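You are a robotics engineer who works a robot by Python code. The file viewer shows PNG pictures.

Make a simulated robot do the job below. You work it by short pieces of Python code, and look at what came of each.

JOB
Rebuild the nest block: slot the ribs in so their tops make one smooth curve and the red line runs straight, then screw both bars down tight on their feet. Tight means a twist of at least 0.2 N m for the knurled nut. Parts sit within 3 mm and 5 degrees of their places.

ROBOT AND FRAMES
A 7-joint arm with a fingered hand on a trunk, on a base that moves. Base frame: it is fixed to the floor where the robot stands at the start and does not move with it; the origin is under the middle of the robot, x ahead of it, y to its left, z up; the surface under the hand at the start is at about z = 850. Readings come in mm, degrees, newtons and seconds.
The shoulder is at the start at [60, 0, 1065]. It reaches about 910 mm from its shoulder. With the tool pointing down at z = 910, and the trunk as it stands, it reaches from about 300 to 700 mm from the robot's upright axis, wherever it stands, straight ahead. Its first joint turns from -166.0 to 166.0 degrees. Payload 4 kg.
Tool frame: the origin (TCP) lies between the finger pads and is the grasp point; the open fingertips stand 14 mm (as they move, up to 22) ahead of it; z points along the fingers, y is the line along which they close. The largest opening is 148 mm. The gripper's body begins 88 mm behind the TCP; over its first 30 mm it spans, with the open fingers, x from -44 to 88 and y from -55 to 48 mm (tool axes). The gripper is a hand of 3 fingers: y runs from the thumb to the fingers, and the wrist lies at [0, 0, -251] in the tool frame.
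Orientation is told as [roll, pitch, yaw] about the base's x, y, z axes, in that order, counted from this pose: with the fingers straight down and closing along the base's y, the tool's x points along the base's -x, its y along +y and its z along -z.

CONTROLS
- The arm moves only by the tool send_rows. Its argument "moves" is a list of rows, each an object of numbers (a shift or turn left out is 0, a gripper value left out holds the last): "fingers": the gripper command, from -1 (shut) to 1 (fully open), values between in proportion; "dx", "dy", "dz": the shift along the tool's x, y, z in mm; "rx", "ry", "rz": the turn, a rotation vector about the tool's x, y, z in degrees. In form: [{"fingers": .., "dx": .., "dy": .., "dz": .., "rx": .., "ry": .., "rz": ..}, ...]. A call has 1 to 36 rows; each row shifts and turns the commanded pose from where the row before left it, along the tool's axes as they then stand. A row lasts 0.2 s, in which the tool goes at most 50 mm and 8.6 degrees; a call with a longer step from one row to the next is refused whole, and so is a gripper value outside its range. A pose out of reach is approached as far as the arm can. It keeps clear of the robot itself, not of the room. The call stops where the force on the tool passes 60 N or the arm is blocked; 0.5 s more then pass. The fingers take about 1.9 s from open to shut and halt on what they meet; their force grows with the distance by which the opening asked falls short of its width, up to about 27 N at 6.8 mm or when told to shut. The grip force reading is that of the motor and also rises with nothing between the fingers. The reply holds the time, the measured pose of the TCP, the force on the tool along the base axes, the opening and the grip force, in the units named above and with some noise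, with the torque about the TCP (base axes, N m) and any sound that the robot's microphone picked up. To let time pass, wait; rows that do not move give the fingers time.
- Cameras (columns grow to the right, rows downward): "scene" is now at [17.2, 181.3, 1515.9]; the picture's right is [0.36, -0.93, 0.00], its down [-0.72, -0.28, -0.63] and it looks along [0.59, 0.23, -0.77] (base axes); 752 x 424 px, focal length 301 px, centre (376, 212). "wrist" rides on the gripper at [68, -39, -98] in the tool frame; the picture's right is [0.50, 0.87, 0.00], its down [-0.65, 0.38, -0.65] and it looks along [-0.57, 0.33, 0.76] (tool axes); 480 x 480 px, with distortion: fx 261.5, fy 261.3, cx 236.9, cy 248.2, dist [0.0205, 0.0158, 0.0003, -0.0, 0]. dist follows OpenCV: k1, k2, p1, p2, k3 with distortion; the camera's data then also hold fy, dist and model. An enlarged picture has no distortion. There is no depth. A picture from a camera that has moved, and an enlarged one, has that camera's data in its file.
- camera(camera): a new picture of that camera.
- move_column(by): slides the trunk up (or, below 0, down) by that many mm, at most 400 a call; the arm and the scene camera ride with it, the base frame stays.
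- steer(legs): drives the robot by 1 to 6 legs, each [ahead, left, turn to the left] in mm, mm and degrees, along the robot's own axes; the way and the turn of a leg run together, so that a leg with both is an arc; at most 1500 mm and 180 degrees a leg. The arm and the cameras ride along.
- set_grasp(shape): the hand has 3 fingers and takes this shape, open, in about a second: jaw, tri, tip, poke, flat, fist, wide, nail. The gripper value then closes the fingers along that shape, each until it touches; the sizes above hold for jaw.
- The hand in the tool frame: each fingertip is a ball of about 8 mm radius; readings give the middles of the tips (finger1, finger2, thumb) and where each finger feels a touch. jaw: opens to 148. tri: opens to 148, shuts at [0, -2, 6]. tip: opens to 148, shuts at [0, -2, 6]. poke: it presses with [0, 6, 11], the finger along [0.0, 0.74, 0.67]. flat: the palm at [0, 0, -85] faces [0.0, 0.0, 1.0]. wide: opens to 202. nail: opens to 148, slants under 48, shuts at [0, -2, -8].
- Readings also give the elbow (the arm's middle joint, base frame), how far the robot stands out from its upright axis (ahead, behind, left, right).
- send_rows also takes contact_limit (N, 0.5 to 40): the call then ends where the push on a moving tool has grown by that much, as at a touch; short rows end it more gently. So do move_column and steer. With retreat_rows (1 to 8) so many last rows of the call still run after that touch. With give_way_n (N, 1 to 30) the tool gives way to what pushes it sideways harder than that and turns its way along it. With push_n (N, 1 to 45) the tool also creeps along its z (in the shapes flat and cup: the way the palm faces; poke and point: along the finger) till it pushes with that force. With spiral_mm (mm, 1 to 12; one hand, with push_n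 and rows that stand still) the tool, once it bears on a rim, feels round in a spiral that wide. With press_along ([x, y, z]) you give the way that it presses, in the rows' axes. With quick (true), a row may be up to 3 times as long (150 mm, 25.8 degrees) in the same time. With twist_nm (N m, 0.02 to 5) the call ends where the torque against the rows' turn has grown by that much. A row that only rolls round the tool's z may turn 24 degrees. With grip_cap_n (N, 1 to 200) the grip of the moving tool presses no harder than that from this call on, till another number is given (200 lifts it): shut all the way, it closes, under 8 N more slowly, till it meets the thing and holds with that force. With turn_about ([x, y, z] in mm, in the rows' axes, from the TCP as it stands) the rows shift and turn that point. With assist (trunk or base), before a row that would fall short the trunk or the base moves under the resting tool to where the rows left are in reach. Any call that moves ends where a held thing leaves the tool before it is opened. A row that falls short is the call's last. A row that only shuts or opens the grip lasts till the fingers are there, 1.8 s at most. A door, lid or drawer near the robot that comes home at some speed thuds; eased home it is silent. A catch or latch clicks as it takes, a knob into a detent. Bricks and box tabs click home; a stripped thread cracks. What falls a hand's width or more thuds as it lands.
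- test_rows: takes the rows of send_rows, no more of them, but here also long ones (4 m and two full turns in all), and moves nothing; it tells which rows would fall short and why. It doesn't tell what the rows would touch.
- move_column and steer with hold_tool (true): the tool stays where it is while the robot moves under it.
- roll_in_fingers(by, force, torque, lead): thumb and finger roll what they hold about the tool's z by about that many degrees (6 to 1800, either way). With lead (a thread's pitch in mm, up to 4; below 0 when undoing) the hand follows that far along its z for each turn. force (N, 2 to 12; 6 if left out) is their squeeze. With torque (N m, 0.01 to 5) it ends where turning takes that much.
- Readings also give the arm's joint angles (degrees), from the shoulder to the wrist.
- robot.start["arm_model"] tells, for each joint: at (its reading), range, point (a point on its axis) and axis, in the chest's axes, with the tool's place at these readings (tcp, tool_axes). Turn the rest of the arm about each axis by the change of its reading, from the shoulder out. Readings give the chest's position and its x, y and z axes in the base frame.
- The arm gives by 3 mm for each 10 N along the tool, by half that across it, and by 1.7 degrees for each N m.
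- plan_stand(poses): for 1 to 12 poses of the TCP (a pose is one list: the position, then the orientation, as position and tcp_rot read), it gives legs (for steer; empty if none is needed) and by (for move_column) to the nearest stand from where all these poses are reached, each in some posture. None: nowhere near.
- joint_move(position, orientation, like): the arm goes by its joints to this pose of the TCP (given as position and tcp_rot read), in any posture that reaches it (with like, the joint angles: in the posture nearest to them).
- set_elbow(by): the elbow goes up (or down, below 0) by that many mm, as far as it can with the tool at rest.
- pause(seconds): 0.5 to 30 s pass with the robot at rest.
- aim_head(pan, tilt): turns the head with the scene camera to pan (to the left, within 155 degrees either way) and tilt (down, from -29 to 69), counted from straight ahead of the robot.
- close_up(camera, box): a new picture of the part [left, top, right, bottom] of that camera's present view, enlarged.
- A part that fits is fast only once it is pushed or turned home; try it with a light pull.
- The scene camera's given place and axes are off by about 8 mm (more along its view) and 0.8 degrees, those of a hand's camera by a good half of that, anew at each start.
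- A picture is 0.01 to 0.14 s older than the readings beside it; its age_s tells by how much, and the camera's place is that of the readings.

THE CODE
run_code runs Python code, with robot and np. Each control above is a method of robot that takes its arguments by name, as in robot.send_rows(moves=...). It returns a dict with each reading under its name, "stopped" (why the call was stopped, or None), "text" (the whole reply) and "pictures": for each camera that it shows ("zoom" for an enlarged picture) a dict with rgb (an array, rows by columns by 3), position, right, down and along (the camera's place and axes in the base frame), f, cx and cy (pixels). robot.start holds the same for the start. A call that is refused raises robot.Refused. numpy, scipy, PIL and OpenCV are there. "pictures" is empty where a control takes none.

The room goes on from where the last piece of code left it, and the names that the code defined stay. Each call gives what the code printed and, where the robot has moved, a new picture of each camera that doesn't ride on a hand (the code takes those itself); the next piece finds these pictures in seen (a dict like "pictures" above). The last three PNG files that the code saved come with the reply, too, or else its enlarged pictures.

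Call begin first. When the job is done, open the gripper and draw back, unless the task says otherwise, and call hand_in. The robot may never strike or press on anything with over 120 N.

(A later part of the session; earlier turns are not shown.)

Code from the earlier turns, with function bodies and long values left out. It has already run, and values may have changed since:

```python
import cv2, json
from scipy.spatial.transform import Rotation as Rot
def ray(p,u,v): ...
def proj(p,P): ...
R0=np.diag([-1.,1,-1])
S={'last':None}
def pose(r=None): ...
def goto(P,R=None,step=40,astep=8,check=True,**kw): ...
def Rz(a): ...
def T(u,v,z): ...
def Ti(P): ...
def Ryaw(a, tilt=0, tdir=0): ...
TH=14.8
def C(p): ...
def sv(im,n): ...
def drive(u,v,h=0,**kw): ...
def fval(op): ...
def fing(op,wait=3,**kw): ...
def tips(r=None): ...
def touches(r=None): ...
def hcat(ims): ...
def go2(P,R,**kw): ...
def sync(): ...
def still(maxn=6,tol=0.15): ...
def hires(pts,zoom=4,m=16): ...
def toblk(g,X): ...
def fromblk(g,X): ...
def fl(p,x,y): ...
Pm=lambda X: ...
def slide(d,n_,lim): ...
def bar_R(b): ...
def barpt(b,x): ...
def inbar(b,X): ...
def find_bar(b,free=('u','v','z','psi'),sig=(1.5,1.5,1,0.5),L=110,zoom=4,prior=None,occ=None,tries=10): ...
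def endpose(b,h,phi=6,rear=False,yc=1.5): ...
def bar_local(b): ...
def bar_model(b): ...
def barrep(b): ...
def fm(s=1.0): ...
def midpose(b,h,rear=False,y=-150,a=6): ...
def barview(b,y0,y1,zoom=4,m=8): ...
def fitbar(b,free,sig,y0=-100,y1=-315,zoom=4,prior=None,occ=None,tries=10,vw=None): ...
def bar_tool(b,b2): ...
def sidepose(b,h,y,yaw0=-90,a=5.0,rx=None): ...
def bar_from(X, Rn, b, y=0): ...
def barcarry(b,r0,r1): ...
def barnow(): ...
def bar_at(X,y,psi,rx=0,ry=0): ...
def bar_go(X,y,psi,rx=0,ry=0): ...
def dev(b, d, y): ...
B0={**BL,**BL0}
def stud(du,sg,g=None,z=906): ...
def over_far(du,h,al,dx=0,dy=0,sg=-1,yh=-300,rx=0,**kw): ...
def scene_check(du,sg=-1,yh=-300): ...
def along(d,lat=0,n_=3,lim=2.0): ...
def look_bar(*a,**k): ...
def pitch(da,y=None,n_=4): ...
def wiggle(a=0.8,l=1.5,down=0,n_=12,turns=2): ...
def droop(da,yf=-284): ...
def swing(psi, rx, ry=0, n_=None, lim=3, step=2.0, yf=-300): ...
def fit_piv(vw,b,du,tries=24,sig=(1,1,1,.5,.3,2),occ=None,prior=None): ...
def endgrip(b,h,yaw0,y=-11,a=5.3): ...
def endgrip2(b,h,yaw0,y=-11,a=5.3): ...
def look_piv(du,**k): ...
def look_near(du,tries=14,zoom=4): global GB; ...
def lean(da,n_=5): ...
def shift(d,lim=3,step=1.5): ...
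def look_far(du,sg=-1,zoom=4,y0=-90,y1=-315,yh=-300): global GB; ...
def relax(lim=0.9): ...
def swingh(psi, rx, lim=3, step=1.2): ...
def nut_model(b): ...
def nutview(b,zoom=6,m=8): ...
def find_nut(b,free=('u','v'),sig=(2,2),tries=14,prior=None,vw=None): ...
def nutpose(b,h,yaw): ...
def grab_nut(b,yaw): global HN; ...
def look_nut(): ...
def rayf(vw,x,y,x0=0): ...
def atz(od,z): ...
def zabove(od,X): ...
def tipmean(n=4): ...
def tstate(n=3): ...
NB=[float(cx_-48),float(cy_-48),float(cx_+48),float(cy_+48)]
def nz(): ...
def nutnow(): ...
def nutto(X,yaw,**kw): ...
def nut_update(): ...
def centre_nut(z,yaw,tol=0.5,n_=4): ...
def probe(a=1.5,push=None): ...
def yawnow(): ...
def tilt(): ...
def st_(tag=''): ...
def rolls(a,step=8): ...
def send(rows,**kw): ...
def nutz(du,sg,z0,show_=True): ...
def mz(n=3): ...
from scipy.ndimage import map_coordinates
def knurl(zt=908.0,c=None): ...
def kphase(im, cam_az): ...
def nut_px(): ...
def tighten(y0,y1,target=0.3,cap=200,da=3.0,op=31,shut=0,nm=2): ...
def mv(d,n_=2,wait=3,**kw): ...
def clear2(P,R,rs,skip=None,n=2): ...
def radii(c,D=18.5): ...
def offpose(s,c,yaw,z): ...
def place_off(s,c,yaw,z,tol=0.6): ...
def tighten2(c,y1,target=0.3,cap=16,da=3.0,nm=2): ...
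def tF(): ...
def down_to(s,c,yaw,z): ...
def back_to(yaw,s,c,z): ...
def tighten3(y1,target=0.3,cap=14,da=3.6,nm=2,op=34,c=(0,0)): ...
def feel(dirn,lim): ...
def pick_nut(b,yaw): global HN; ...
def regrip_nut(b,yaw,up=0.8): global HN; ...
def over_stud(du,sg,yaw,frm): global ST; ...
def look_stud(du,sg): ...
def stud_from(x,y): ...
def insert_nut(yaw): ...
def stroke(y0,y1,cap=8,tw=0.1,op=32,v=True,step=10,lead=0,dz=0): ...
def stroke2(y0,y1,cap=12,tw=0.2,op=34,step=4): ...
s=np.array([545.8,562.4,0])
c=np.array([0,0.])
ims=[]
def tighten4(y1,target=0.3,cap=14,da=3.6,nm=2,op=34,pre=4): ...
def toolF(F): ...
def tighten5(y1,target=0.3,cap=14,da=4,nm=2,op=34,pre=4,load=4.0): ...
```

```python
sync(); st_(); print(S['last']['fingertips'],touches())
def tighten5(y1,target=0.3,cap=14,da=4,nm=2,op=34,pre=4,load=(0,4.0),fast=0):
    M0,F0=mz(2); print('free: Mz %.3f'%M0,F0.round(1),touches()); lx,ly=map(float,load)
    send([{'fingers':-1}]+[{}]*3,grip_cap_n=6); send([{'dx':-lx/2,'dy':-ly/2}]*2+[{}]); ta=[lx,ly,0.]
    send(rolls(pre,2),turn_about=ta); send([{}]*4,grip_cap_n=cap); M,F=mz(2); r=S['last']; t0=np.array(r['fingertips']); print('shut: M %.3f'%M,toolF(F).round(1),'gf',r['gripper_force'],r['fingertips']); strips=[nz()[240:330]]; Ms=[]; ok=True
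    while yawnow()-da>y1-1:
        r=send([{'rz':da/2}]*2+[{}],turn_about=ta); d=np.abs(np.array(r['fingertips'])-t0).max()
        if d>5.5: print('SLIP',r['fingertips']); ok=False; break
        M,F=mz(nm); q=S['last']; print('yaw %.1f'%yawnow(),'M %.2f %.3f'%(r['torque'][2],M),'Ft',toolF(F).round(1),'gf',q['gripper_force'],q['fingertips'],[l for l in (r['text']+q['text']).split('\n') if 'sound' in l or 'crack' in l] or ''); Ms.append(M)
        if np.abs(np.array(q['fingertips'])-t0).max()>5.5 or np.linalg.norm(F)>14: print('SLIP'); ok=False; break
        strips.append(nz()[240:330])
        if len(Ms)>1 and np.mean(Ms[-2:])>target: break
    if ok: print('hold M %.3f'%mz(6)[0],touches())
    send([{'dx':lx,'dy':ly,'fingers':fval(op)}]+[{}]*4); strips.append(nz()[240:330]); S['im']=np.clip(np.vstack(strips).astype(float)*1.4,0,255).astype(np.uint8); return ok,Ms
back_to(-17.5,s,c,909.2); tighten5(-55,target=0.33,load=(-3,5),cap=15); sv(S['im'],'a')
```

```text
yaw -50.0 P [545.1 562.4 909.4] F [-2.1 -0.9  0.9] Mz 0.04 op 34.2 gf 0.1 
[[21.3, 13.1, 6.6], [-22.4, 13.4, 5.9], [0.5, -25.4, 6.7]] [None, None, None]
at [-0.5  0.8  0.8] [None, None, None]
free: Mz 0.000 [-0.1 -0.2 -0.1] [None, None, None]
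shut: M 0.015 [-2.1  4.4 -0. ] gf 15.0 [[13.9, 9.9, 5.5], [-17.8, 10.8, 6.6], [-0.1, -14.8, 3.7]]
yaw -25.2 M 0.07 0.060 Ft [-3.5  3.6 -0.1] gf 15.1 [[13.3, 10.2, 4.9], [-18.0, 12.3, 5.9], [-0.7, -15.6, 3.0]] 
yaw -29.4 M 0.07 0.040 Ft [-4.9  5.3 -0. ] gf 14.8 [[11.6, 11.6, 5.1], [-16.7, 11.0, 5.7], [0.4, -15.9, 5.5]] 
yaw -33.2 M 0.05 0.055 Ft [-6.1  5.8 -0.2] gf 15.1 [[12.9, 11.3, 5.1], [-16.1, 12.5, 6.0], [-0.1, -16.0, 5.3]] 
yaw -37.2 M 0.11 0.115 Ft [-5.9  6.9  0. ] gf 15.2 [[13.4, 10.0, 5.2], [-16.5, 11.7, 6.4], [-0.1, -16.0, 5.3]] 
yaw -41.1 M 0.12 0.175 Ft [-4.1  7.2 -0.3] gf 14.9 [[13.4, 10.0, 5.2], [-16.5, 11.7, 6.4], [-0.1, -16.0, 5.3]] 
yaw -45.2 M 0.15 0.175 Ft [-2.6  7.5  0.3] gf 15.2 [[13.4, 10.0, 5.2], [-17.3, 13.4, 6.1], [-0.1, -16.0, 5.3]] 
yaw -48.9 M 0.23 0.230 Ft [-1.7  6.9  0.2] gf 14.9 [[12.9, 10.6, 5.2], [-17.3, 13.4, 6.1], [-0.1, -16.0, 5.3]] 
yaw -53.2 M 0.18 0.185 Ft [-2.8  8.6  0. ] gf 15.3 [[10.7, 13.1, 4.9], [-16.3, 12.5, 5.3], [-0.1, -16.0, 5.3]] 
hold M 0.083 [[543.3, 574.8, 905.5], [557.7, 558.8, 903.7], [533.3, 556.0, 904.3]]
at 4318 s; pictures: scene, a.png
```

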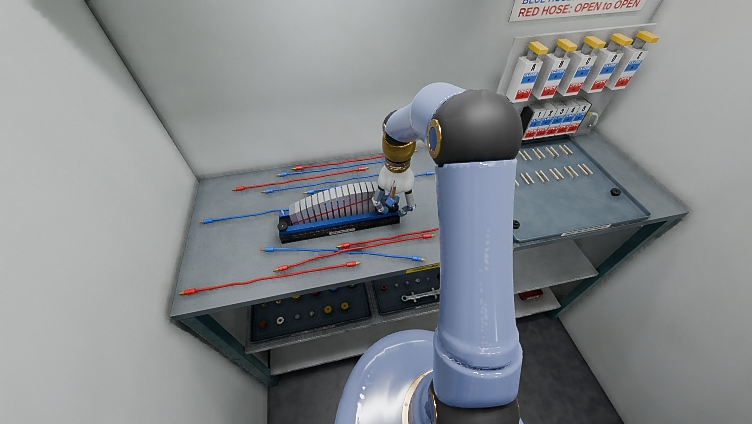

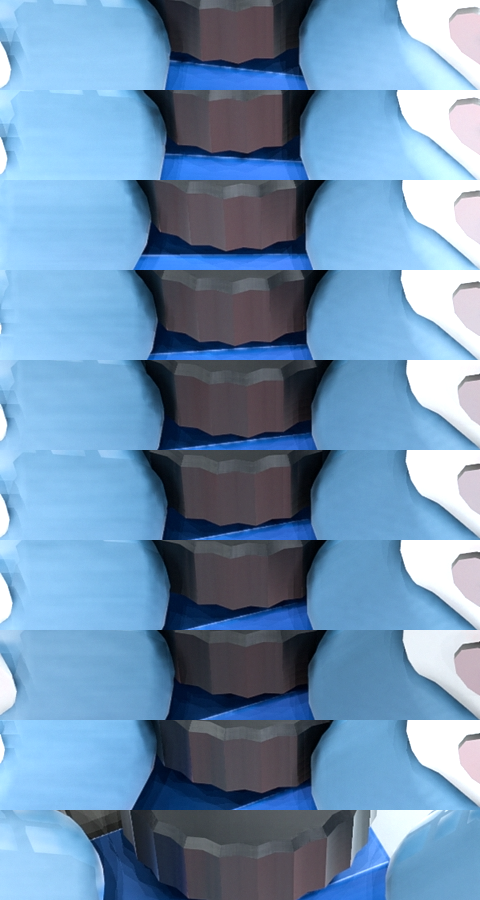

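```python
sync(); st_(); back_to(-17.5,s,c,909.3); tighten5(-55,target=0.275,load=(0.5,4.5),cap=16,da=3); sv(S['im'],'a')
```

```text
yaw -53.6 P [545.7 562.3 908.8] F [-0.4  0.7  0.4] Mz 0.0 op 35.0 gf 0.0 
at [-0.7  0.7 -0.5] [None, None, None]
free: Mz 0.000 [-0.4 -0.  -0.1] [None, None, None]
shut: M 0.015 [-0.   4.4  0.2] gf 15.9 [[14.5, 10.2, 5.9], [-17.1, 10.8, 6.0], [-0.4, -16.6, 4.4]]
yaw -24.2 M 0.03 0.030 Ft [0.5 4.8 0.2] gf 15.6 [[14.2, 12.2, 6.4], [-15.1, 11.1, 5.5], [-0.4, -16.6, 4.4]] 
yaw -27.2 M 0.07 0.035 Ft [ 0.4  4.7 -0. ] gf 16.2 [[14.6, 11.2, 6.2], [-14.8, 10.8, 5.7], [-0.4, -16.6, 4.4]] 
yaw -30.3 M 0.01 0.040 Ft [-0.9  6.1 -1. ] gf 15.7 [[14.9, 9.9, 6.0], [-14.9, 12.1, 5.6], [-0.4, -16.6, 4.4]] 
yaw -33.1 M 0.11 0.100 Ft [-0.4  6.2 -0.6] gf 16.1 [[15.3, 9.9, 5.5], [-14.8, 11.6, 5.4], [-0.4, -16.6, 4.4]] 
yaw -35.9 M 0.20 0.180 Ft [-1.5  6.1  0.1] gf 16.4 [[15.3, 9.9, 5.5], [-15.3, 11.1, 6.3], [-0.4, -16.6, 4.4]] 
yaw -39.0 M 0.19 0.215 Ft [-0.7  6.6 -0.7] gf 16.3 [[15.3, 9.9, 5.5], [-15.3, 11.1, 6.3], [-0.4, -16.6, 4.4]] 
yaw -41.8 M 0.26 0.270 Ft [-1.   6.2 -0.1] gf 15.5 [[15.3, 9.9, 5.5], [-15.3, 11.1, 6.3], [0.4, -17.4, 5.4]] 
yaw -44.6 M 0.28 0.280 Ft [ 0.6  7.7 -0.6] gf 16.0 [[15.3, 9.9, 5.5], [-15.6, 11.5, 6.2], [0.4, -17.4, 5.4]] 
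yaw -47.9 M 0.30 0.250 Ft [2.1 7.8 0.1] gf 15.1 [[15.3, 9.9, 5.5], [-15.6, 11.5, 6.2], [0.2, -15.8, 5.5]] 
SLIP [[13.5, 12.4, 6.3], [-9.4, -10.4, -2.1], [0.1, -9.8, 2.8]]
at 4344 s; pictures: scene, a.png
```

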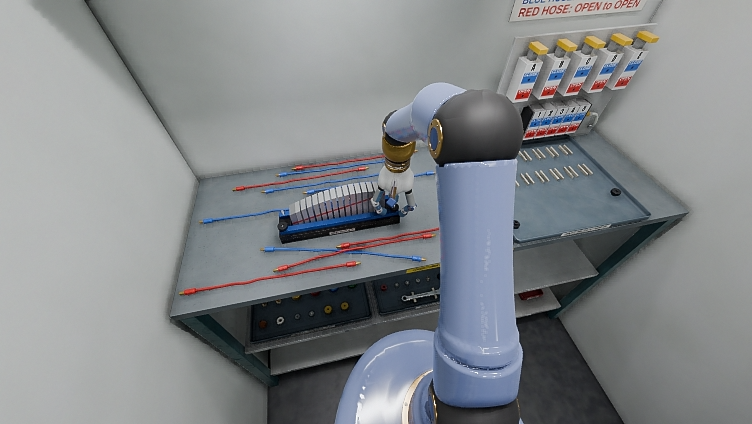

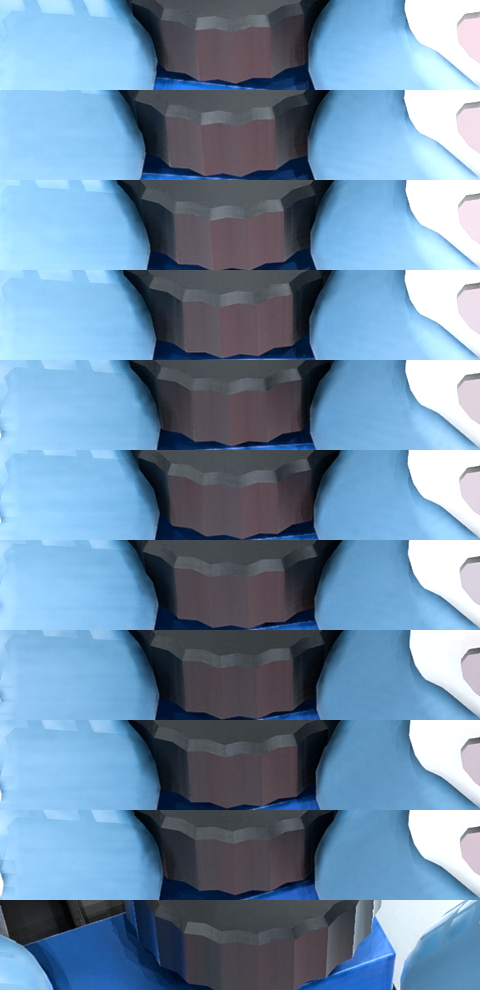

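```python
sync(); st_(); print(S['last']['fingertips'],touches())
goto(T(545.8,562.4,911),Ryaw(-36),step=2,astep=5,contact_limit=4); still(); print(touches()); goto(T(545.8,562.4,935),Ryaw(-36),step=4,contact_limit=4); go2(T(500,545,945),Ryaw(-33)); fing(110,5,grip_cap_n=9)
go2(T(470,560,945),Ryaw(-30)); 
go2(T(470,575,925),Ryaw(-30,25,0)); still()
vw=hires([T(*fromblk(B0,[a,c_,z_])) for a in (-42,42) for c_ in (-100,-166) for z_ in (865,912)],zoom=5,m=6); sv(vw['rgb'][::-1,::-1],'a'); sv(S['wp']['rgb'][::-1,::-1],'b'); print(Ti(tips()))
```

```text
yaw -51.4 P [545.  561.8 908.2] F [-3.2 -1.2  0.9] Mz -0.03 op 37.3 gf 0.0 
[[24.7, 14.3, 5.8], [-23.6, 14.1, 6.7], [-0.7, -24.7, 5.2]] [None, None, None]
[None, None, None]
[[443.83 629.1  907.39]
 [528.74 575.26 946.28]
 [444.11 521.41 907.48]]
at 4357 s; pictures: scene, a.png, b.png
```

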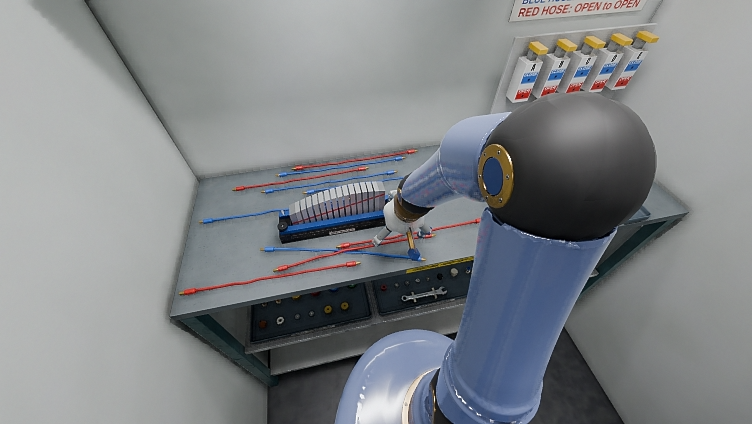

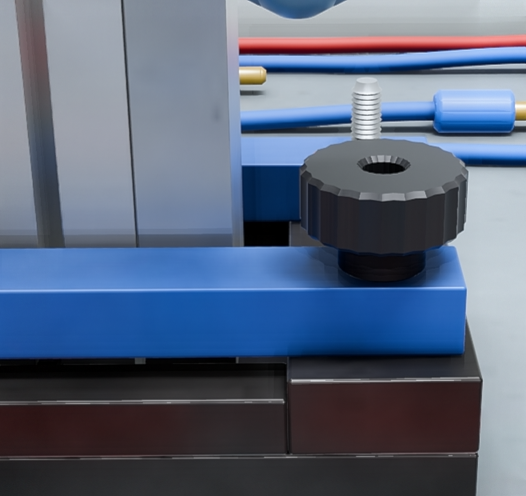

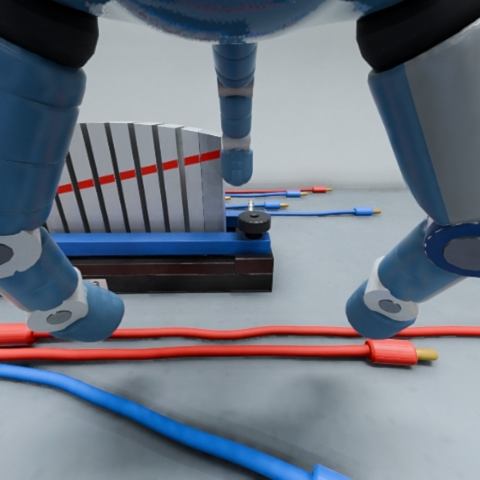

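```python
go2(T(470,600,945),Ryaw(-30)); fing(34,5); drive(0,700); go2(T(470,850,945),Ryaw(-28)); s=np.array([541.9,861.8,0]); c=np.array([0,0.])
P,R=offpose(s,c,-28,940); go2(P,R); P,R=offpose(s,c,-28,920); go2(P,R,vmax=6); still(); nutz(-27,1,891); down_to(s,c,-28,909.5); im0=nz()
back_to(-4,s,c,909.4); tighten5(-43,target=0.245,load=(0.3,4.0),cap=14,da=3.5); sv(hcat([S['im'],im0]),'a')
```

```text
nut fit [542.1 861.1 907.8] n 66 on the stud axis: bottom z 891.62 side 0.86
placed [-0.1  0.  -0.3] [None, None, None]
at [-1.1  0.9 -0.3] [None, None, None]
free: Mz -0.020 [0.1 0.1 0. ] [None, None, None]
shut: M 0.035 [0.4 6.2 0.1] gf 14.3 [[13.6, 9.8, 5.3], [-16.6, 12.4, 6.2], [0.1, -16.2, 5.2]]
yaw -11.1 M 0.06 0.115 Ft [-0.2  4.2 -0.6] gf 13.8 [[14.0, 9.5, 6.5], [-16.3, 12.2, 6.3], [0.1, -16.2, 5.2]] 
yaw -14.3 M 0.20 0.165 Ft [ 0.6  5.4 -0.3] gf 13.8 [[14.0, 9.5, 6.5], [-16.3, 12.2, 6.3], [0.1, -16.2, 5.2]] 
yaw -17.8 M 0.21 0.225 Ft [ 1.7  5.3 -0.6] gf 13.5 [[14.1, 10.0, 6.1], [-17.4, 11.4, 6.0], [0.1, -16.2, 5.2]] 
yaw -21.6 M 0.18 0.225 Ft [2.7 7.4 0.1] gf 14.3 [[13.3, 10.3, 5.1], [-17.8, 12.1, 6.2], [0.1, -16.2, 5.2]] 
yaw -24.6 M 0.24 0.240 Ft [ 4.3  7.9 -0.4] gf 13.8 [[13.3, 10.3, 5.1], [-17.8, 12.1, 6.2], [0.1, -16.2, 5.2]] 
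yaw -28.1 M 0.27 0.210 Ft [ 3.5  8.6 -0. ] gf 13.5 [[12.9, 8.4, 6.6], [-17.0, 11.6, 5.8], [0.1, -16.2, 5.2]] 
yaw -32.0 M 0.28 0.255 Ft [ 3.2  8.2 -0. ] gf 13.8 [[13.2, 9.4, 5.9], [-17.0, 11.6, 5.8], [0.1, -16.2, 5.2]] 
SLIP [[13.1, 11.4, 5.7], [-16.9, -5.7, 1.0], [-0.6, -13.1, 3.9]]
at 4403 s; pictures: scene, a.png
```

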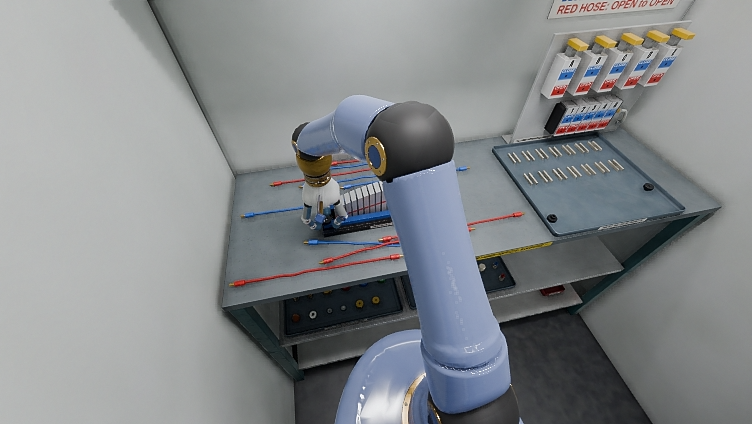

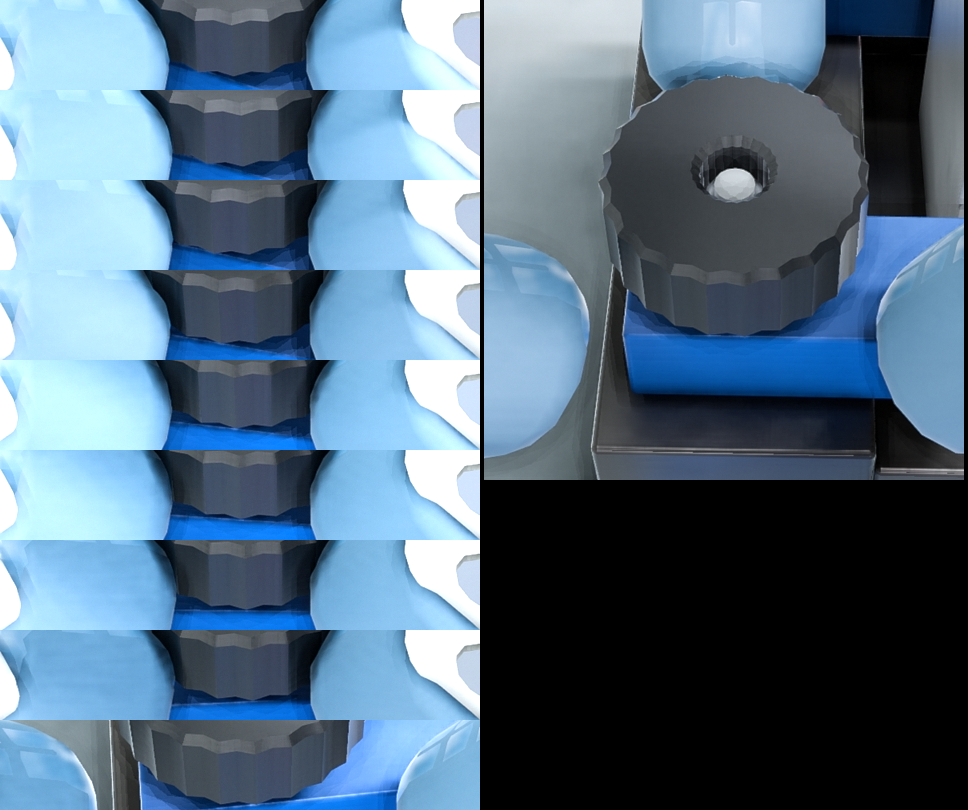

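```python
def tighten6(y1,target=0.3,cap=14,da=3.5,nm=2,op=34,pre=4,load=(0,5.0)):
    M0,F0=mz(2); print('free: Mz %.3f'%M0,F0.round(1),touches()); L=np.array(load,float); ta=L*0.8
    send([{'fingers':-1}]+[{}]*3,grip_cap_n=6); send([{'dx':float(-ta[0]/2),'dy':float(-ta[1]/2)}]*2+[{}]); tab=lambda:[float(ta[0]),float(ta[1]),0.]
    send(rolls(pre,2),turn_about=tab()); send([{}]*4,grip_cap_n=cap); M,F=mz(2); r=S['last']; t0=np.array(r['fingertips']); print('shut: M %.3f'%M,toolF(F).round(1),'gf',r['gripper_force'],r['fingertips']); strips=[nz()[225:315]]; Ms=[]; ok=True
    while yawnow()-da>y1-1:
        e=toolF(F)[:2]-L; k=np.clip(0.5*e,-1.2,1.2)*(abs(e)>0.8); ta=ta-k
        r=send([{'rz':da/2,'dx':float(k[0]/2),'dy':float(k[1]/2)}]*2+[{}],turn_about=tab()); d=np.abs(np.array(r['fingertips'])-t0).max()
        if d>5.5: print('SLIP',r['fingertips']); ok=False; break
        M,F=mz(nm); q=S['last']; print('yaw %.1f'%yawnow(),'M %.2f %.3f'%(r['torque'][2],M),'Ft',toolF(F).round(1),'gf',q['gripper_force'],q['fingertips'],[l for l in (r['text']+q['text']).split('\n') if 'sound' in l or 'crack' in l] or ''); Ms.append(M)
        if np.abs(np.array(q['fingertips'])-t0).max()>5.5 or np.linalg.norm(F)>14: print('SLIP'); ok=False; break
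        strips.append(nz()[225:315])
        if len(Ms)>1 and np.mean(Ms[-2:])>target: break
    if ok: print('hold M %.3f'%mz(5)[0],touches())
    send([{'dx':float(ta[0]),'dy':float(ta[1]),'fingers':fval(op)}]+[{}]*4); strips.append(nz()[225:315]); S['im']=np.clip(np.vstack(strips).astype(float)*1.4,0,255).astype(np.uint8); return ok,Ms
sync(); st_(); print(S['last']['fingertips'],touches())
back_to(-4,s,c,909.4); tighten6(-43,target=0.285,cap=15); sv(S['im'],'a')
```

```text
yaw -36.0 P [540.9 861.7 908.7] F [-1.6 -0.3 -0.4] Mz 0.01 op 34.7 gf 0.0 
[[22.5, 13.0, 5.5], [-23.2, 13.4, 6.4], [0.3, -25.9, 5.9]] [None, None, None]
at [ 0.2  1.6 -0.9] [None, None, [544.4, 836.8, 894.2]]
free: Mz -0.010 [-0.  -0.1  0.8] [None, None, [541.0, 836.2, 894.3]]
shut: M 0.000 [-2.1  4.8  0.1] gf 14.8 [[14.4, 8.5, 6.2], [-17.6, 10.9, 5.9], [1.0, -16.9, 4.2]]
yaw -11.4 M 0.06 0.110 Ft [-1.1  4.1 -0.2] gf 14.9 [[14.3, 9.5, 5.9], [-16.8, 10.2, 5.6], [1.0, -16.9, 4.2]] 
yaw -14.9 M 0.11 0.140 Ft [-0.2  5.3 -0.3] gf 15.3 [[14.6, 8.4, 6.0], [-16.8, 10.2, 5.6], [-0.7, -15.9, 5.3]] 
yaw -18.4 M 0.17 0.190 Ft [0.7 4.6 0. ] gf 15.2 [[13.8, 10.6, 6.1], [-16.7, 11.1, 5.9], [-0.7, -15.9, 5.3]] 
yaw -21.6 M 0.24 0.250 Ft [ 1.   3.9 -0.9] gf 14.9 [[13.8, 10.6, 6.1], [-16.0, 9.8, 6.4], [-0.7, -15.9, 5.3]] 
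yaw -25.2 M 0.26 0.235 Ft [-0.6  6.5 -0.1] gf 14.8 [[13.8, 10.6, 6.1], [-15.9, 10.6, 5.8], [-0.2, -15.7, 6.4]] 
yaw -28.7 M 0.23 0.205 Ft [-0.1  5.6 -1.2] gf 15.4 [[15.0, 8.9, 6.3], [-15.9, 10.6, 5.8], [-0.2, -15.7, 6.4]] 
yaw -32.1 M 0.16 0.200 Ft [1.9 5.8 0. ] gf 14.9 [[14.1, 8.4, 4.5], [-17.1, 11.7, 5.9], [-0.2, -15.7, 6.4]] 
yaw -35.6 M 0.22 0.220 Ft [1.1 6.7 0.1] gf 14.8 [[12.7, 8.5, 5.0], [-17.1, 11.7, 5.9], [-0.2, -15.7, 6.4]] 
SLIP [[9.0, 15.6, 4.3], [-17.1, 11.7, 5.9], [-0.3, -17.2, 6.1]]
at 4428 s; pictures: scene, a.png
```

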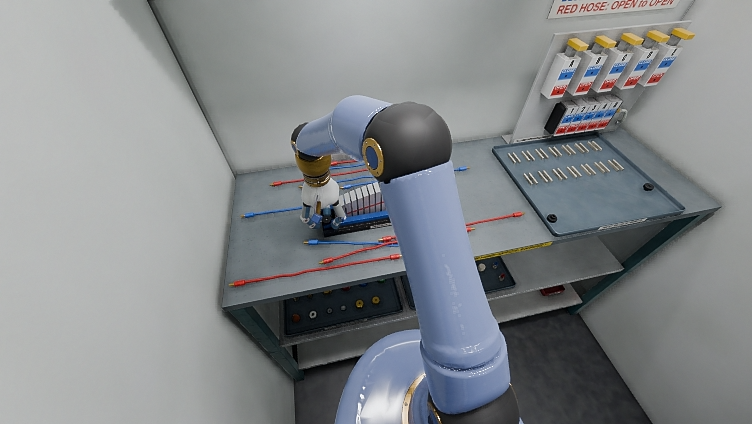

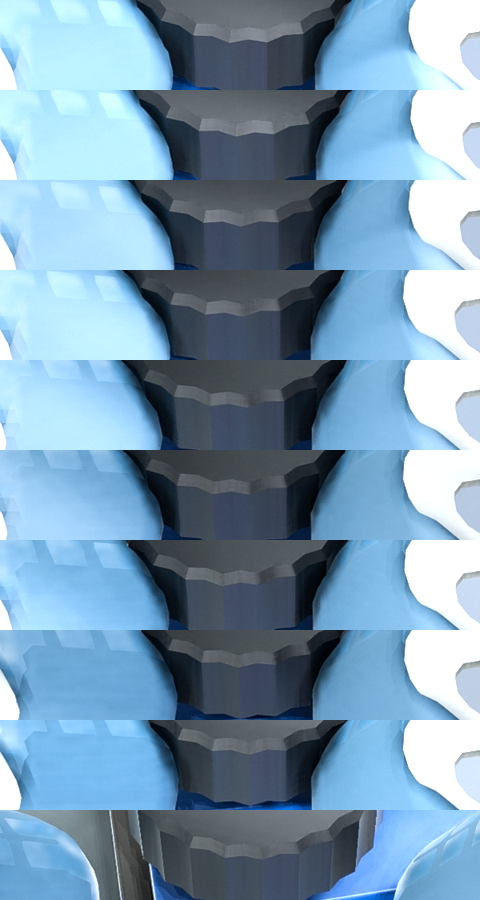

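```python
def fast(y1,tw=0.3,cap=16,step=5,load=(0,4.0),op=34,pre=4):
    L=np.array(load,float); ta=L*0.8; tab=[float(ta[0]),float(ta[1]),0.]
    send([{'fingers':-1}]+[{}]*3,grip_cap_n=6); send([{'dx':float(-ta[0]),'dy':float(-ta[1])}]+rolls(pre,4),turn_about=tab)
    r=send([{}]*2,grip_cap_n=cap); t0=np.array(r['fingertips']); M1=r['torque'][2]; g1=r['gripper_force']; y0=yawnow()
    r=send(rolls(yawnow()-y1,step),turn_about=tab,twist_nm=tw); y=yawnow(); d=np.abs(np.array(r['fingertips'])-t0).max(axis=1)
    print('gf',g1,r['gripper_force'],'M',M1,r['torque'][2],'yaw %.0f->%.0f'%(y0,y),'Ft',toolF(Ti(r['force'])).round(1),'tipmove',d.round(1),r['stopped'] and r['stopped'][:45],[l for l in r['text'].split('\n') if 'sound' in l or 'crack' in l] or '')
    send([{'fingers':fval(op)}]+[{'dx':float(ta[0]),'dy':float(ta[1])}]*(0 if r['stopped'] else 1)+[{}]*3); return dict(stop=r['stopped'],M=r['torque'][2],d=d.max())
sync(); st_(); ims=[]
for i in range(3):
    back_to(-4,s,c,909.6); ims.append(nz()[100:350]); o=fast(-43,tw=0.3,cap=16)
    if o['stop']: break
back_to(-4,s,c,909.6); ims.append(nz()[100:350]); sv(np.clip(np.vstack(ims).astype(float)*1.3,0,255).astype(np.uint8),'a')
```

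```text
yaw -39.7 P [542.  862.4 909.6] F [-0.1  0.3  0.6] Mz -0.01 op 32.7 gf 0.1 
at [-0.7 -1.   0.3] [None, None, [542.4, 833.3, 895.3]]
gf 15.9 16.3 M 0.0 0.19 yaw -8->-43 Ft [2.7 3.6 0. ] tipmove [2.  5.9 0. ] None 
at [-0.   1.1  0. ] [None, None, [541.8, 835.1, 894.1]]
gf 15.8 16.1 M 0.0 0.23 yaw -8->-42 Ft [4.5 4.3 0.6] tipmove [1.1 2.7 0.7] None 
at [ 0.2 -0.4  0.2] [None, None, None]
gf 16.3 16.3 M 0.06 0.17 yaw -8->-43 Ft [4.1 5.  0. ] tipmove [1.9 5.8 0.9] None 
at [-0.6 -0.4 -0.6] [None, None, [543.4, 835.1, 894.1]]
at 4462 s; pictures: scene, a.png
```

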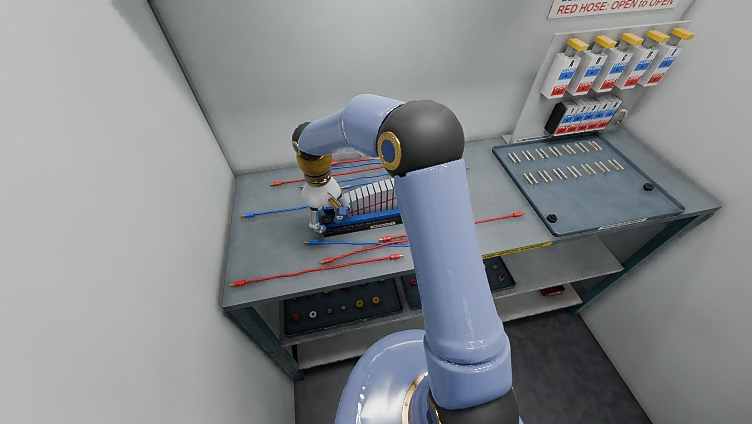

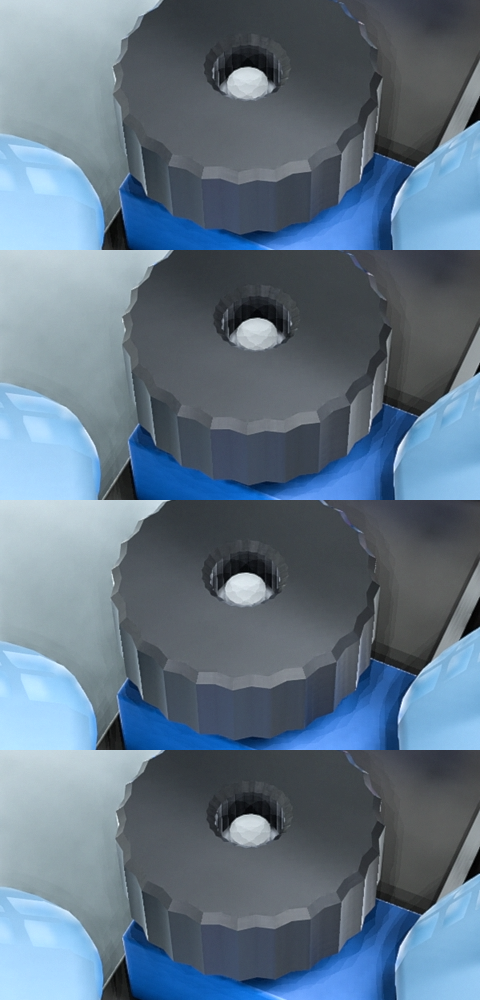

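```python
from scipy import ndimage as ndi
def unwrap(az0,zt=908.0):
    p=C(robot.close_up(camera='wrist',box=NB)['pictures']['zoom']); g=p['rgb'].astype(float).mean(2)
    sub=g[120:240,180:320]; sm=cv2.GaussianBlur(sub,(0,0),2); th=0.5*(sm.max()+np.median(sub)); lb,n_=ndi.label(sm>th); k=lb[np.unravel_index(sm.argmax(),sm.shape)]; yy,xx=np.nonzero(lb==k)
    o,d=ray(p,xx.mean()+180.5,yy.min()+120.5+16); c_=atz((Ti(o),Ti(d)),906)
    A,Z=np.meshgrid(np.radians(az0+np.arange(-60,60,0.125)),np.arange(1.5,-4.5,-0.1))
    X=np.stack([c_[0]+12.6*np.cos(A),c_[1]+12.6*np.sin(A),zt+Z],-1).reshape(-1,3)@Rz(TH).T; q=proj(p,X)
    im=np.stack([map_coordinates(p['rgb'][...,k].astype(float),[q[:,1]-.5,q[:,0]-.5],order=1,mode='nearest').reshape(A.shape) for k in range(3)],-1)
    im=np.clip(im*1.7,0,255).astype(np.uint8); im[:4,::40]=(255,255,0); return im
def lab(im,t): im=np.ascontiguousarray(im); cv2.putText(im,t,(2,40),0,0.5,(255,0,0),1); return im
def tighten7(y1,az0,target=0.3,cap=14,da=3.5,nm=2,op=34,pre=4,load=(0,5.0)):
    M0,F0=mz(2); print('free: Mz %.3f'%M0,F0.round(1),touches()); L=np.array(load,float); ta=L*0.8; strips=[lab(unwrap(az0),'free')]
    send([{'fingers':-1}]+[{}]*3,grip_cap_n=6); send([{'dx':float(-ta[0]/2),'dy':float(-ta[1]/2)}]*2+[{}]); tab=lambda:[float(ta[0]),float(ta[1]),0.]
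    send(rolls(pre,2),turn_about=tab()); send([{}]*4,grip_cap_n=cap); M,F=mz(2); r=S['last']; t0=np.array(r['fingertips']); print('shut: M %.3f'%M,toolF(F).round(1),'gf',r['gripper_force'],r['fingertips']); strips.append(lab(unwrap(az0),'%.2f'%M)); Ms=[]; ok=True
    while yawnow()-da>y1-1:
        e=toolF(F)[:2]-L; k=np.clip(0.5*e,-1.2,1.2)*(abs(e)>1.0); ta=ta-k
        r=send([{'rz':da/2,'dx':float(k[0]/2),'dy':float(k[1]/2)}]*2+[{}],turn_about=tab()); d=np.abs(np.array(r['fingertips'])-t0).max()
        if d>5.5: print('SLIP',r['fingertips']); ok=False; break
        M,F=mz(nm); q=S['last']; print('yaw %.1f'%yawnow(),'M %.2f %.3f'%(r['torque'][2],M),'Ft',toolF(F).round(1),'gf',q['gripper_force'],q['fingertips'],[l for l in (r['text']+q['text']).split('\n') if 'sound' in l or 'crack' in l] or ''); Ms.append((2*M+r['torque'][2])/3)
        if np.abs(np.array(q['fingertips'])-t0).max()>5.5 or np.linalg.norm(F)>14: print('SLIP'); ok=False; break
        strips.append(lab(unwrap(az0),'%.2f'%Ms[-1]))
        if len(Ms)>1 and np.mean(Ms[-2:])>target: break
    if ok: print('hold M %.3f'%mz(4)[0],touches())
    send([{'dx':float(ta[0]),'dy':float(ta[1]),'fingers':fval(op)}]+[{}]*4); strips.append(lab(unwrap(az0),'free')); S['im']=np.vstack(strips); return ok,Ms
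mv((0,0,0.7),1); tighten7(-43,186,target=0.285,cap=14,load=(0,4)); sv(S['im'],'a')
```

```text
(0, 0, 0.7) yaw -4.3 P [540.7 861.5 910.7] F [-0.3  0.1 -0.1] Mz 0.02 op 34.3 gf 0.1 
    [-0.14  0.17] [-21.4, 11.8, 6.4] [None, None, None]
free: Mz 0.045 [-0.1  0.2 -0.3] [None, None, None]
shut: M 0.025 [-0.2  3.4  0.1] gf 13.6 [[14.9, 8.6, 5.5], [-16.8, 11.2, 6.2], [-0.1, -15.6, 5.0]]
yaw -11.6 M 0.07 0.125 Ft [-0.2  2.6 -0. ] gf 13.9 [[15.5, 10.7, 5.2], [-17.5, 9.2, 5.5], [0.0, -15.2, 5.0]] 
yaw -15.0 M 0.10 0.075 Ft [ 0.3  2.9 -0.1] gf 14.0 [[16.0, 9.9, 4.8], [-16.8, 11.1, 6.7], [0.0, -15.2, 5.0]] 
yaw -18.6 M 0.06 0.025 Ft [0.2 4.5 0.2] gf 14.4 [[14.2, 14.3, 5.3], [-16.8, 10.1, 6.4], [0.0, -15.2, 5.0]] 
SLIP
at 4476 s; pictures: scene, a.png
```

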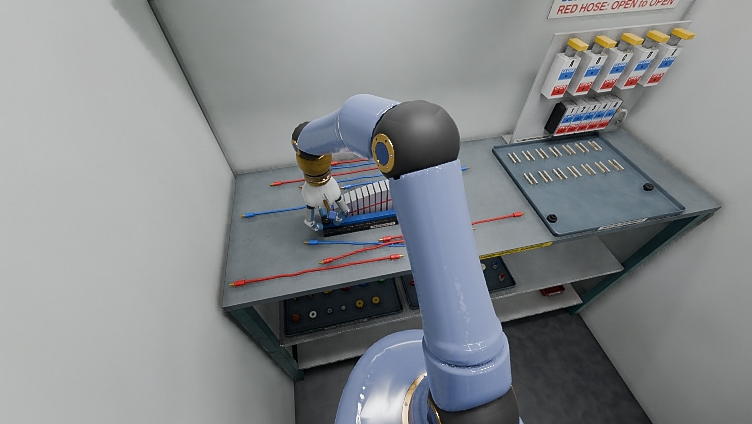

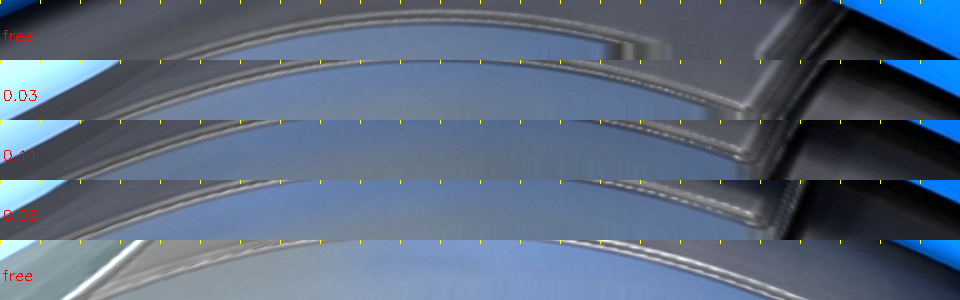

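```python
def unwrap(az0,zt=908.0):
    p=C(robot.close_up(camera='wrist',box=NB)['pictures']['zoom']); g=p['rgb'].astype(float).mean(2)
    sub=g[245:365,170:300]; sm=cv2.GaussianBlur(sub,(0,0),2); th=0.5*(sm.max()+np.median(sub)); lb,n_=ndi.label(sm>th); k=lb[np.unravel_index(sm.argmax(),sm.shape)]; yy,xx=np.nonzero(lb==k)
    o,d=ray(p,xx.mean()+170.5,yy.max()+245.5-16); c_=atz((Ti(o),Ti(d)),906)
    A,Z=np.meshgrid(np.radians(az0+np.arange(-60,60,0.125)),np.arange(1.5,-4.5,-0.1))
    X=np.stack([c_[0]+12.6*np.cos(A),c_[1]+12.6*np.sin(A),zt+Z],-1).reshape(-1,3)@Rz(TH).T; q=proj(p,X)
    im=np.stack([map_coordinates(p['rgb'][...,k].astype(float),[q[:,1]-.5,q[:,0]-.5],order=1,mode='nearest').reshape(A.shape) for k in range(3)],-1)
    im=np.clip(im*1.7,0,255).astype(np.uint8); im[:4,::40]=(255,255,0); return im
TL=[5.0,0.0]   # tilt about tool x, y
def Rt(): return Rot.from_rotvec(np.radians([TL[0],TL[1],0])).as_matrix()
def yawt():
    P,R=pose(); M=R@Rt().T@R0.T; return (np.degrees(np.arctan2(M[1,0],M[0,0]))-TH+180)%360-180
def tpose(s,yaw,h): R=Ryaw(yaw)@Rt(); return T(s[0],s[1],h)-R@np.array([0,0,6.]),R
def trolls(a,step=8):
    n_=max(1,int(np.ceil(abs(a)/step))); v=Rt().T@np.array([0,0,a/n_]); return [dict(rx=float(v[0]),ry=float(v[1]),rz=float(v[2])) for i in range(n_)]
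def tback(yaw,s,h):
    send(trolls(yawt()-yaw,8)+[{}],turn_about=[0.,0.,6.]); still()
    for i in range(2):
        P,R=tpose(s,yaw,h); e=Ti(P-pose()[0])
        if np.hypot(e[0],e[1])>1.0 or abs(e[2])>0.7: goto(P,R,step=1.5,contact_limit=3); still()
    print('at',Ti(pose()[0]-P).round(1),'yaw %.1f'%yawt(),touches())
def tighten8(y1,az0,target=0.3,cap=14,da=3.5,nm=2,op=34,pre=4,load=(0,4.0)):
    M0,F0=mz(2); print('free: Mz %.3f'%M0,F0.round(1),touches()); L=np.array(load,float); ta=L*0.8; strips=[lab(unwrap(az0),'free')]
    send([{'fingers':-1}]+[{}]*3,grip_cap_n=6); send([{'dx':float(-ta[0]/2),'dy':float(-ta[1]/2)}]*2+[{}]); tab=lambda:[float(ta[0]),float(ta[1]),6.]
    send(trolls(pre,2),turn_about=tab()); send([{}]*4,grip_cap_n=cap); M,F=mz(2); r=S['last']; t0=np.array(r['fingertips']); print('shut: M %.3f'%M,toolF(F).round(1),'gf',r['gripper_force'],r['fingertips'],touches()); strips.append(lab(unwrap(az0),'%.2f'%M)); Ms=[]; ok=True
    while yawt()-da>y1-1:
        e=toolF(F)[:2]-L; k=np.clip(0.5*e,-1.2,1.2)*(abs(e)>1.5); ta=ta-k
        r=send([{**x,'dx':float(k[0]/2),'dy':float(k[1]/2)} for x in trolls(da,da/2+.01)]+[{}],turn_about=tab()); d=np.abs(np.array(r['fingertips'])-t0).max()
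        if d>5.5: print('SLIP',r['fingertips']); ok=False; break
        M,F=mz(nm); q=S['last']; print('yaw %.1f'%yawt(),'M %.2f %.3f'%(r['torque'][2],M),'Ft',toolF(F).round(1),'gf',q['gripper_force'],q['fingertips'],[l for l in (r['text']+q['text']).split('\n') if 'sound' in l or 'crack' in l] or ''); Ms.append((2*M+r['torque'][2])/3)
        if np.abs(np.array(q['fingertips'])-t0).max()>5.5 or np.linalg.norm(F)>14: print('SLIP'); ok=False; break
        strips.append(lab(unwrap(az0),'%.2f'%Ms[-1]))
        if len(Ms)>1 and np.mean(Ms[-2:])>target: break
    if ok: print('hold M %.3f'%mz(4)[0],touches())
    send([{'dx':float(ta[0]),'dy':float(ta[1]),'fingers':fval(op)}]+[{}]*4); strips.append(lab(unwrap(az0),'free')); S['im']=np.vstack(strips); return ok,Ms
for y in (0,-4,-10,-40,-45,-50):
    print(y,[clear2(*tpose(s,y,902.0),[r_]*3,(-27,1),n=2) for r_ in (19,25)])
sync(); goto(*tpose(s,-20,904),step=1.5,astep=2,contact_limit=3); still(); tback(-5,s,902.0); tighten8(-44,186,target=0.3); sv(S['im'],'a')
```

```text
0 [[(-2.3, 'endL', 21), (-2.0, 'f5', 21)], [(-2.3, 'endL', 21), (-2.0, 'f5', 21)]]
-4 [[(-0.2, 'endL', 22), (0.7, 'f5', 21)], [(0.2, 'endL', 22), (0.8, 'f5', 21)]]
-10 [[(1.6, 'bar-27', 22), (2.1, 'endL', 22)], [(2.1, 'bar-27', 22), (3.1, 'endL', 22)]]
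-40 [[(2.7, 'bar-27', 22), (7.1, 'endL', 11)], [(5.0, 'nut27,1', 11), (5.2, 'bar-27', 22)]]
-45 [[(3.1, 'endL', 11), (3.4, 'bar-27', 22)], [(2.5, 'endL', 11), (6.3, 'bar-27', 22)]]
-50 [[(-1.1, 'endL', 11), (4.0, 'bar-27', 22)], [(-1.7, 'endL', 11), (7.4, 'bar-27', 22)]]
at [-0.4 -0.8  0. ] yaw -4.9 [None, None, None]
free: Mz -0.015 [-0.1  0.3 -0.1] [None, None, None]
shut: M 0.035 [0.5 2.8 0.4] gf 14.1 [[14.6, 9.8, 5.2], [-16.6, 9.9, 6.0], [-0.2, -14.8, 3.5]] [[532.2, 868.2, 903.5], [554.3, 864.7, 904.1], [541.0, 848.3, 903.4]]
yaw -12.3 M 0.01 0.060 Ft [1.5 1.9 1.9] gf 13.8 [[15.2, 9.0, 5.3], [-16.1, 10.8, 5.8], [-0.2, -14.8, 3.5]] 
yaw -15.7 M 0.11 0.080 Ft [2.  2.2 1.7] gf 13.8 [[16.4, 10.2, 5.8], [-15.5, 10.8, 6.6], [-0.2, -15.0, 3.3]] 
yaw -19.2 M 0.18 0.165 Ft [1.5 3.4 1.5] gf 13.6 [[15.1, 9.8, 6.4], [-15.9, 11.5, 6.7], [0.3, -13.4, 4.1]] 
yaw -22.7 M 0.18 0.175 Ft [0.4 4.2 1. ] gf 14.5 [[13.7, 12.4, 5.9], [-15.9, 11.5, 6.7], [0.1, -15.1, 5.3]] 
yaw -26.0 M 0.19 0.175 Ft [0.6 4.3 2. ] gf 14.1 [[15.3, 11.4, 6.6], [-15.9, 11.5, 6.7], [0.1, -15.1, 5.3]] 
yaw -29.5 M 0.18 0.220 Ft [1.  6.2 1.4] gf 14.6 [[14.8, 11.0, 4.9], [-15.9, 11.5, 6.7], [-0.1, -15.0, 4.1]] 
yaw -32.9 M 0.24 0.255 Ft [1.5 4.4 2. ] gf 14.7 [[14.9, 10.5, 5.1], [-14.4, 11.5, 6.5], [-0.6, -15.1, 4.8]] 
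yaw -36.7 M 0.17 0.145 Ft [3.  5.5 5.1] gf 14.0 [[12.5, 9.8, 3.9], [-16.3, 9.7, 5.0], [0.0, -15.8, 4.5]] 
yaw -40.0 M 0.18 0.135 Ft [1.7 7.  4.7] gf 14.0 [[11.7, 9.5, 4.5], [-16.3, 9.7, 5.0], [0.3, -15.9, 5.0]] 
yaw -43.5 M 0.14 0.150 Ft [0.1 6.1 6.3] gf 13.9 [[13.2, 8.1, 5.3], [-16.3, 9.7, 5.0], [-0.1, -15.2, 4.2]] 
hold M 0.158 [[537.5, 873.8, 900.0], [555.1, 859.5, 900.5], [533.4, 855.5, 901.7]]
at 4511 s; pictures: scene, a.png
```

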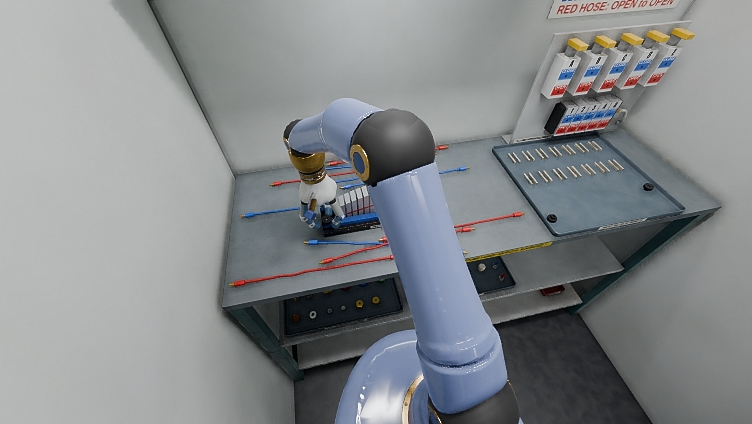

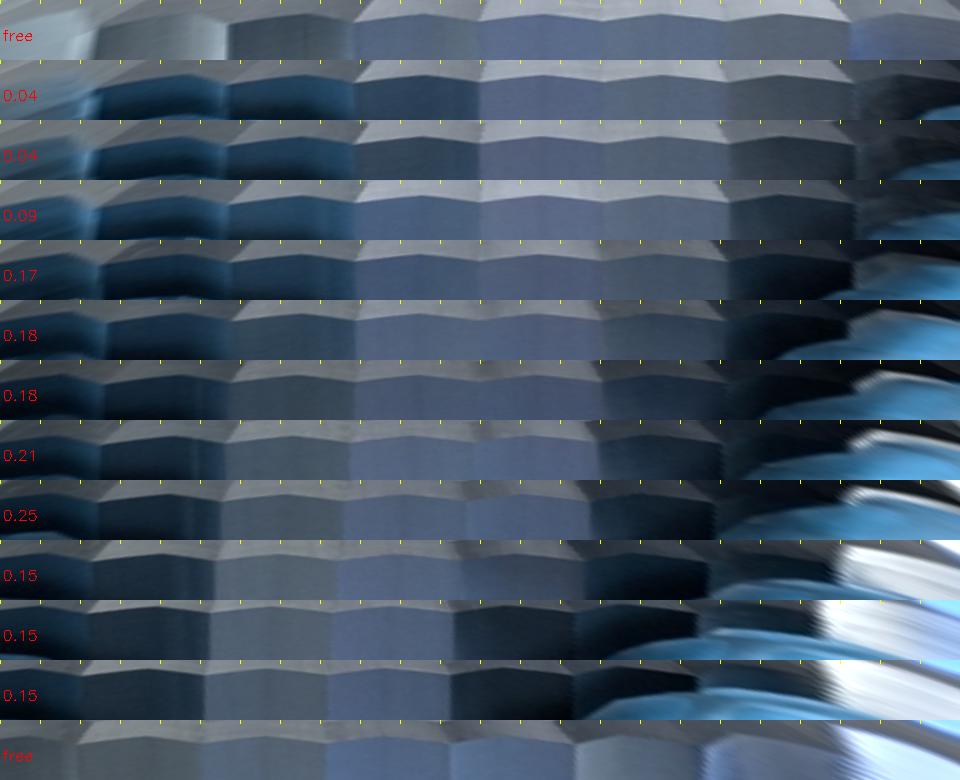

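```python
TL=[1.5,0.]; sync(); goto(*tpose(s,-30,904),step=1.5,astep=2,contact_limit=3); still(); ims=[]
for i in range(2):
    tback(-5,s,903.2); tighten8(-44,186,target=0.3,load=(0,4.5),cap=15); ims.append(S['im'][:,240:720]); sync()
sv(hcat(ims),'a')
```

```text
at [-1.1 -1.  -0.3] yaw -4.8 [None, None, None]
free: Mz -0.005 [-0.  -0.1 -0. ] [None, None, None]
shut: M 0.090 [-0.8  4.3 -0.4] gf 15.1 [[15.4, 8.9, 4.9], [-17.1, 11.9, 5.9], [0.5, -16.3, 5.5]] [[533.2, 868.9, 903.0], [556.3, 865.1, 902.9], [540.8, 849.7, 904.6]]
yaw -12.1 M 0.13 0.160 Ft [ 0.8  4.3 -0.3] gf 15.2 [[14.0, 10.2, 4.6], [-20.6, 5.3, 6.3], [-0.3, -14.4, 4.8]] 
SLIP
at [ 0.7  0.3 -0.1] yaw -5.1 [None, None, None]
free: Mz -0.020 [ 0.1  0.  -0.1] [None, None, None]
shut: M 0.150 [-1.3  4.2 -0.1] gf 15.0 [[16.3, 10.6, 5.1], [-15.8, 10.9, 6.0], [-0.2, -15.8, 6.6]] [[531.7, 869.4, 903.8], [555.8, 865.5, 902.5], [538.9, 849.0, 904.7]]
yaw -12.2 M 0.18 0.165 Ft [-0.1  4.7 -0.2] gf 14.8 [[16.0, 10.0, 5.1], [-15.8, 10.9, 6.0], [-0.2, -15.8, 6.6]] 
yaw -15.7 M 0.17 0.085 Ft [-0.6 -1.  -0.1] gf 15.5 [[15.3, 9.9, 6.2], [-16.8, 7.5, 6.1], [-0.4, -14.7, 4.7]] 
yaw -19.5 M -0.03 0.000 Ft [-3.1  1.3  0.2] gf 15.6 [[17.2, 9.8, 5.5], [-17.0, 9.7, 6.1], [-0.1, -13.7, 4.8]] 
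yaw -22.8 M 0.04 0.050 Ft [ 1.   3.  -0.1] gf 15.4 [[18.1, 10.4, 6.2], [-16.2, 10.9, 5.6], [0.5, -13.6, 5.1]] 
yaw -26.2 M 0.03 0.035 Ft [-0.6  4.7 -0.3] gf 15.0 [[18.1, 10.4, 6.2], [-15.9, 12.2, 6.6], [-0.5, -13.3, 4.8]] 
yaw -29.8 M 0.05 0.075 Ft [-1.3  3.5  0. ] gf 14.8 [[17.6, 9.6, 4.5], [-15.9, 12.2, 6.6], [-0.5, -13.3, 4.8]] 
yaw -33.5 M 0.04 0.040 Ft [-1.1  5.9  0.1] gf 14.8 [[16.6, 12.8, 5.4], [-14.6, 13.1, 5.6], [0.7, -13.9, 4.8]] 
yaw -36.7 M 0.08 0.100 Ft [-0.3  5.7  0.2] gf 14.7 [[17.5, 12.1, 6.0], [-15.0, 14.3, 6.2], [-0.6, -13.4, 5.3]] 
yaw -40.2 M 0.18 0.155 Ft [-1.   5.7 -0.1] gf 15.0 [[17.5, 12.1, 6.0], [-15.0, 14.3, 6.2], [-0.6, -13.4, 5.3]] 
yaw -43.4 M 0.15 0.140 Ft [-0.1  4.6 -0.3] gf 15.1 [[17.5, 12.3, 6.4], [-15.9, 9.3, 5.9], [-0.6, -13.4, 5.3]] 
hold M 0.092 [[537.2, 872.9, 902.5], [555.2, 857.5, 902.4], [535.3, 852.9, 903.7]]
at 4561 s; pictures: scene, a.png
```

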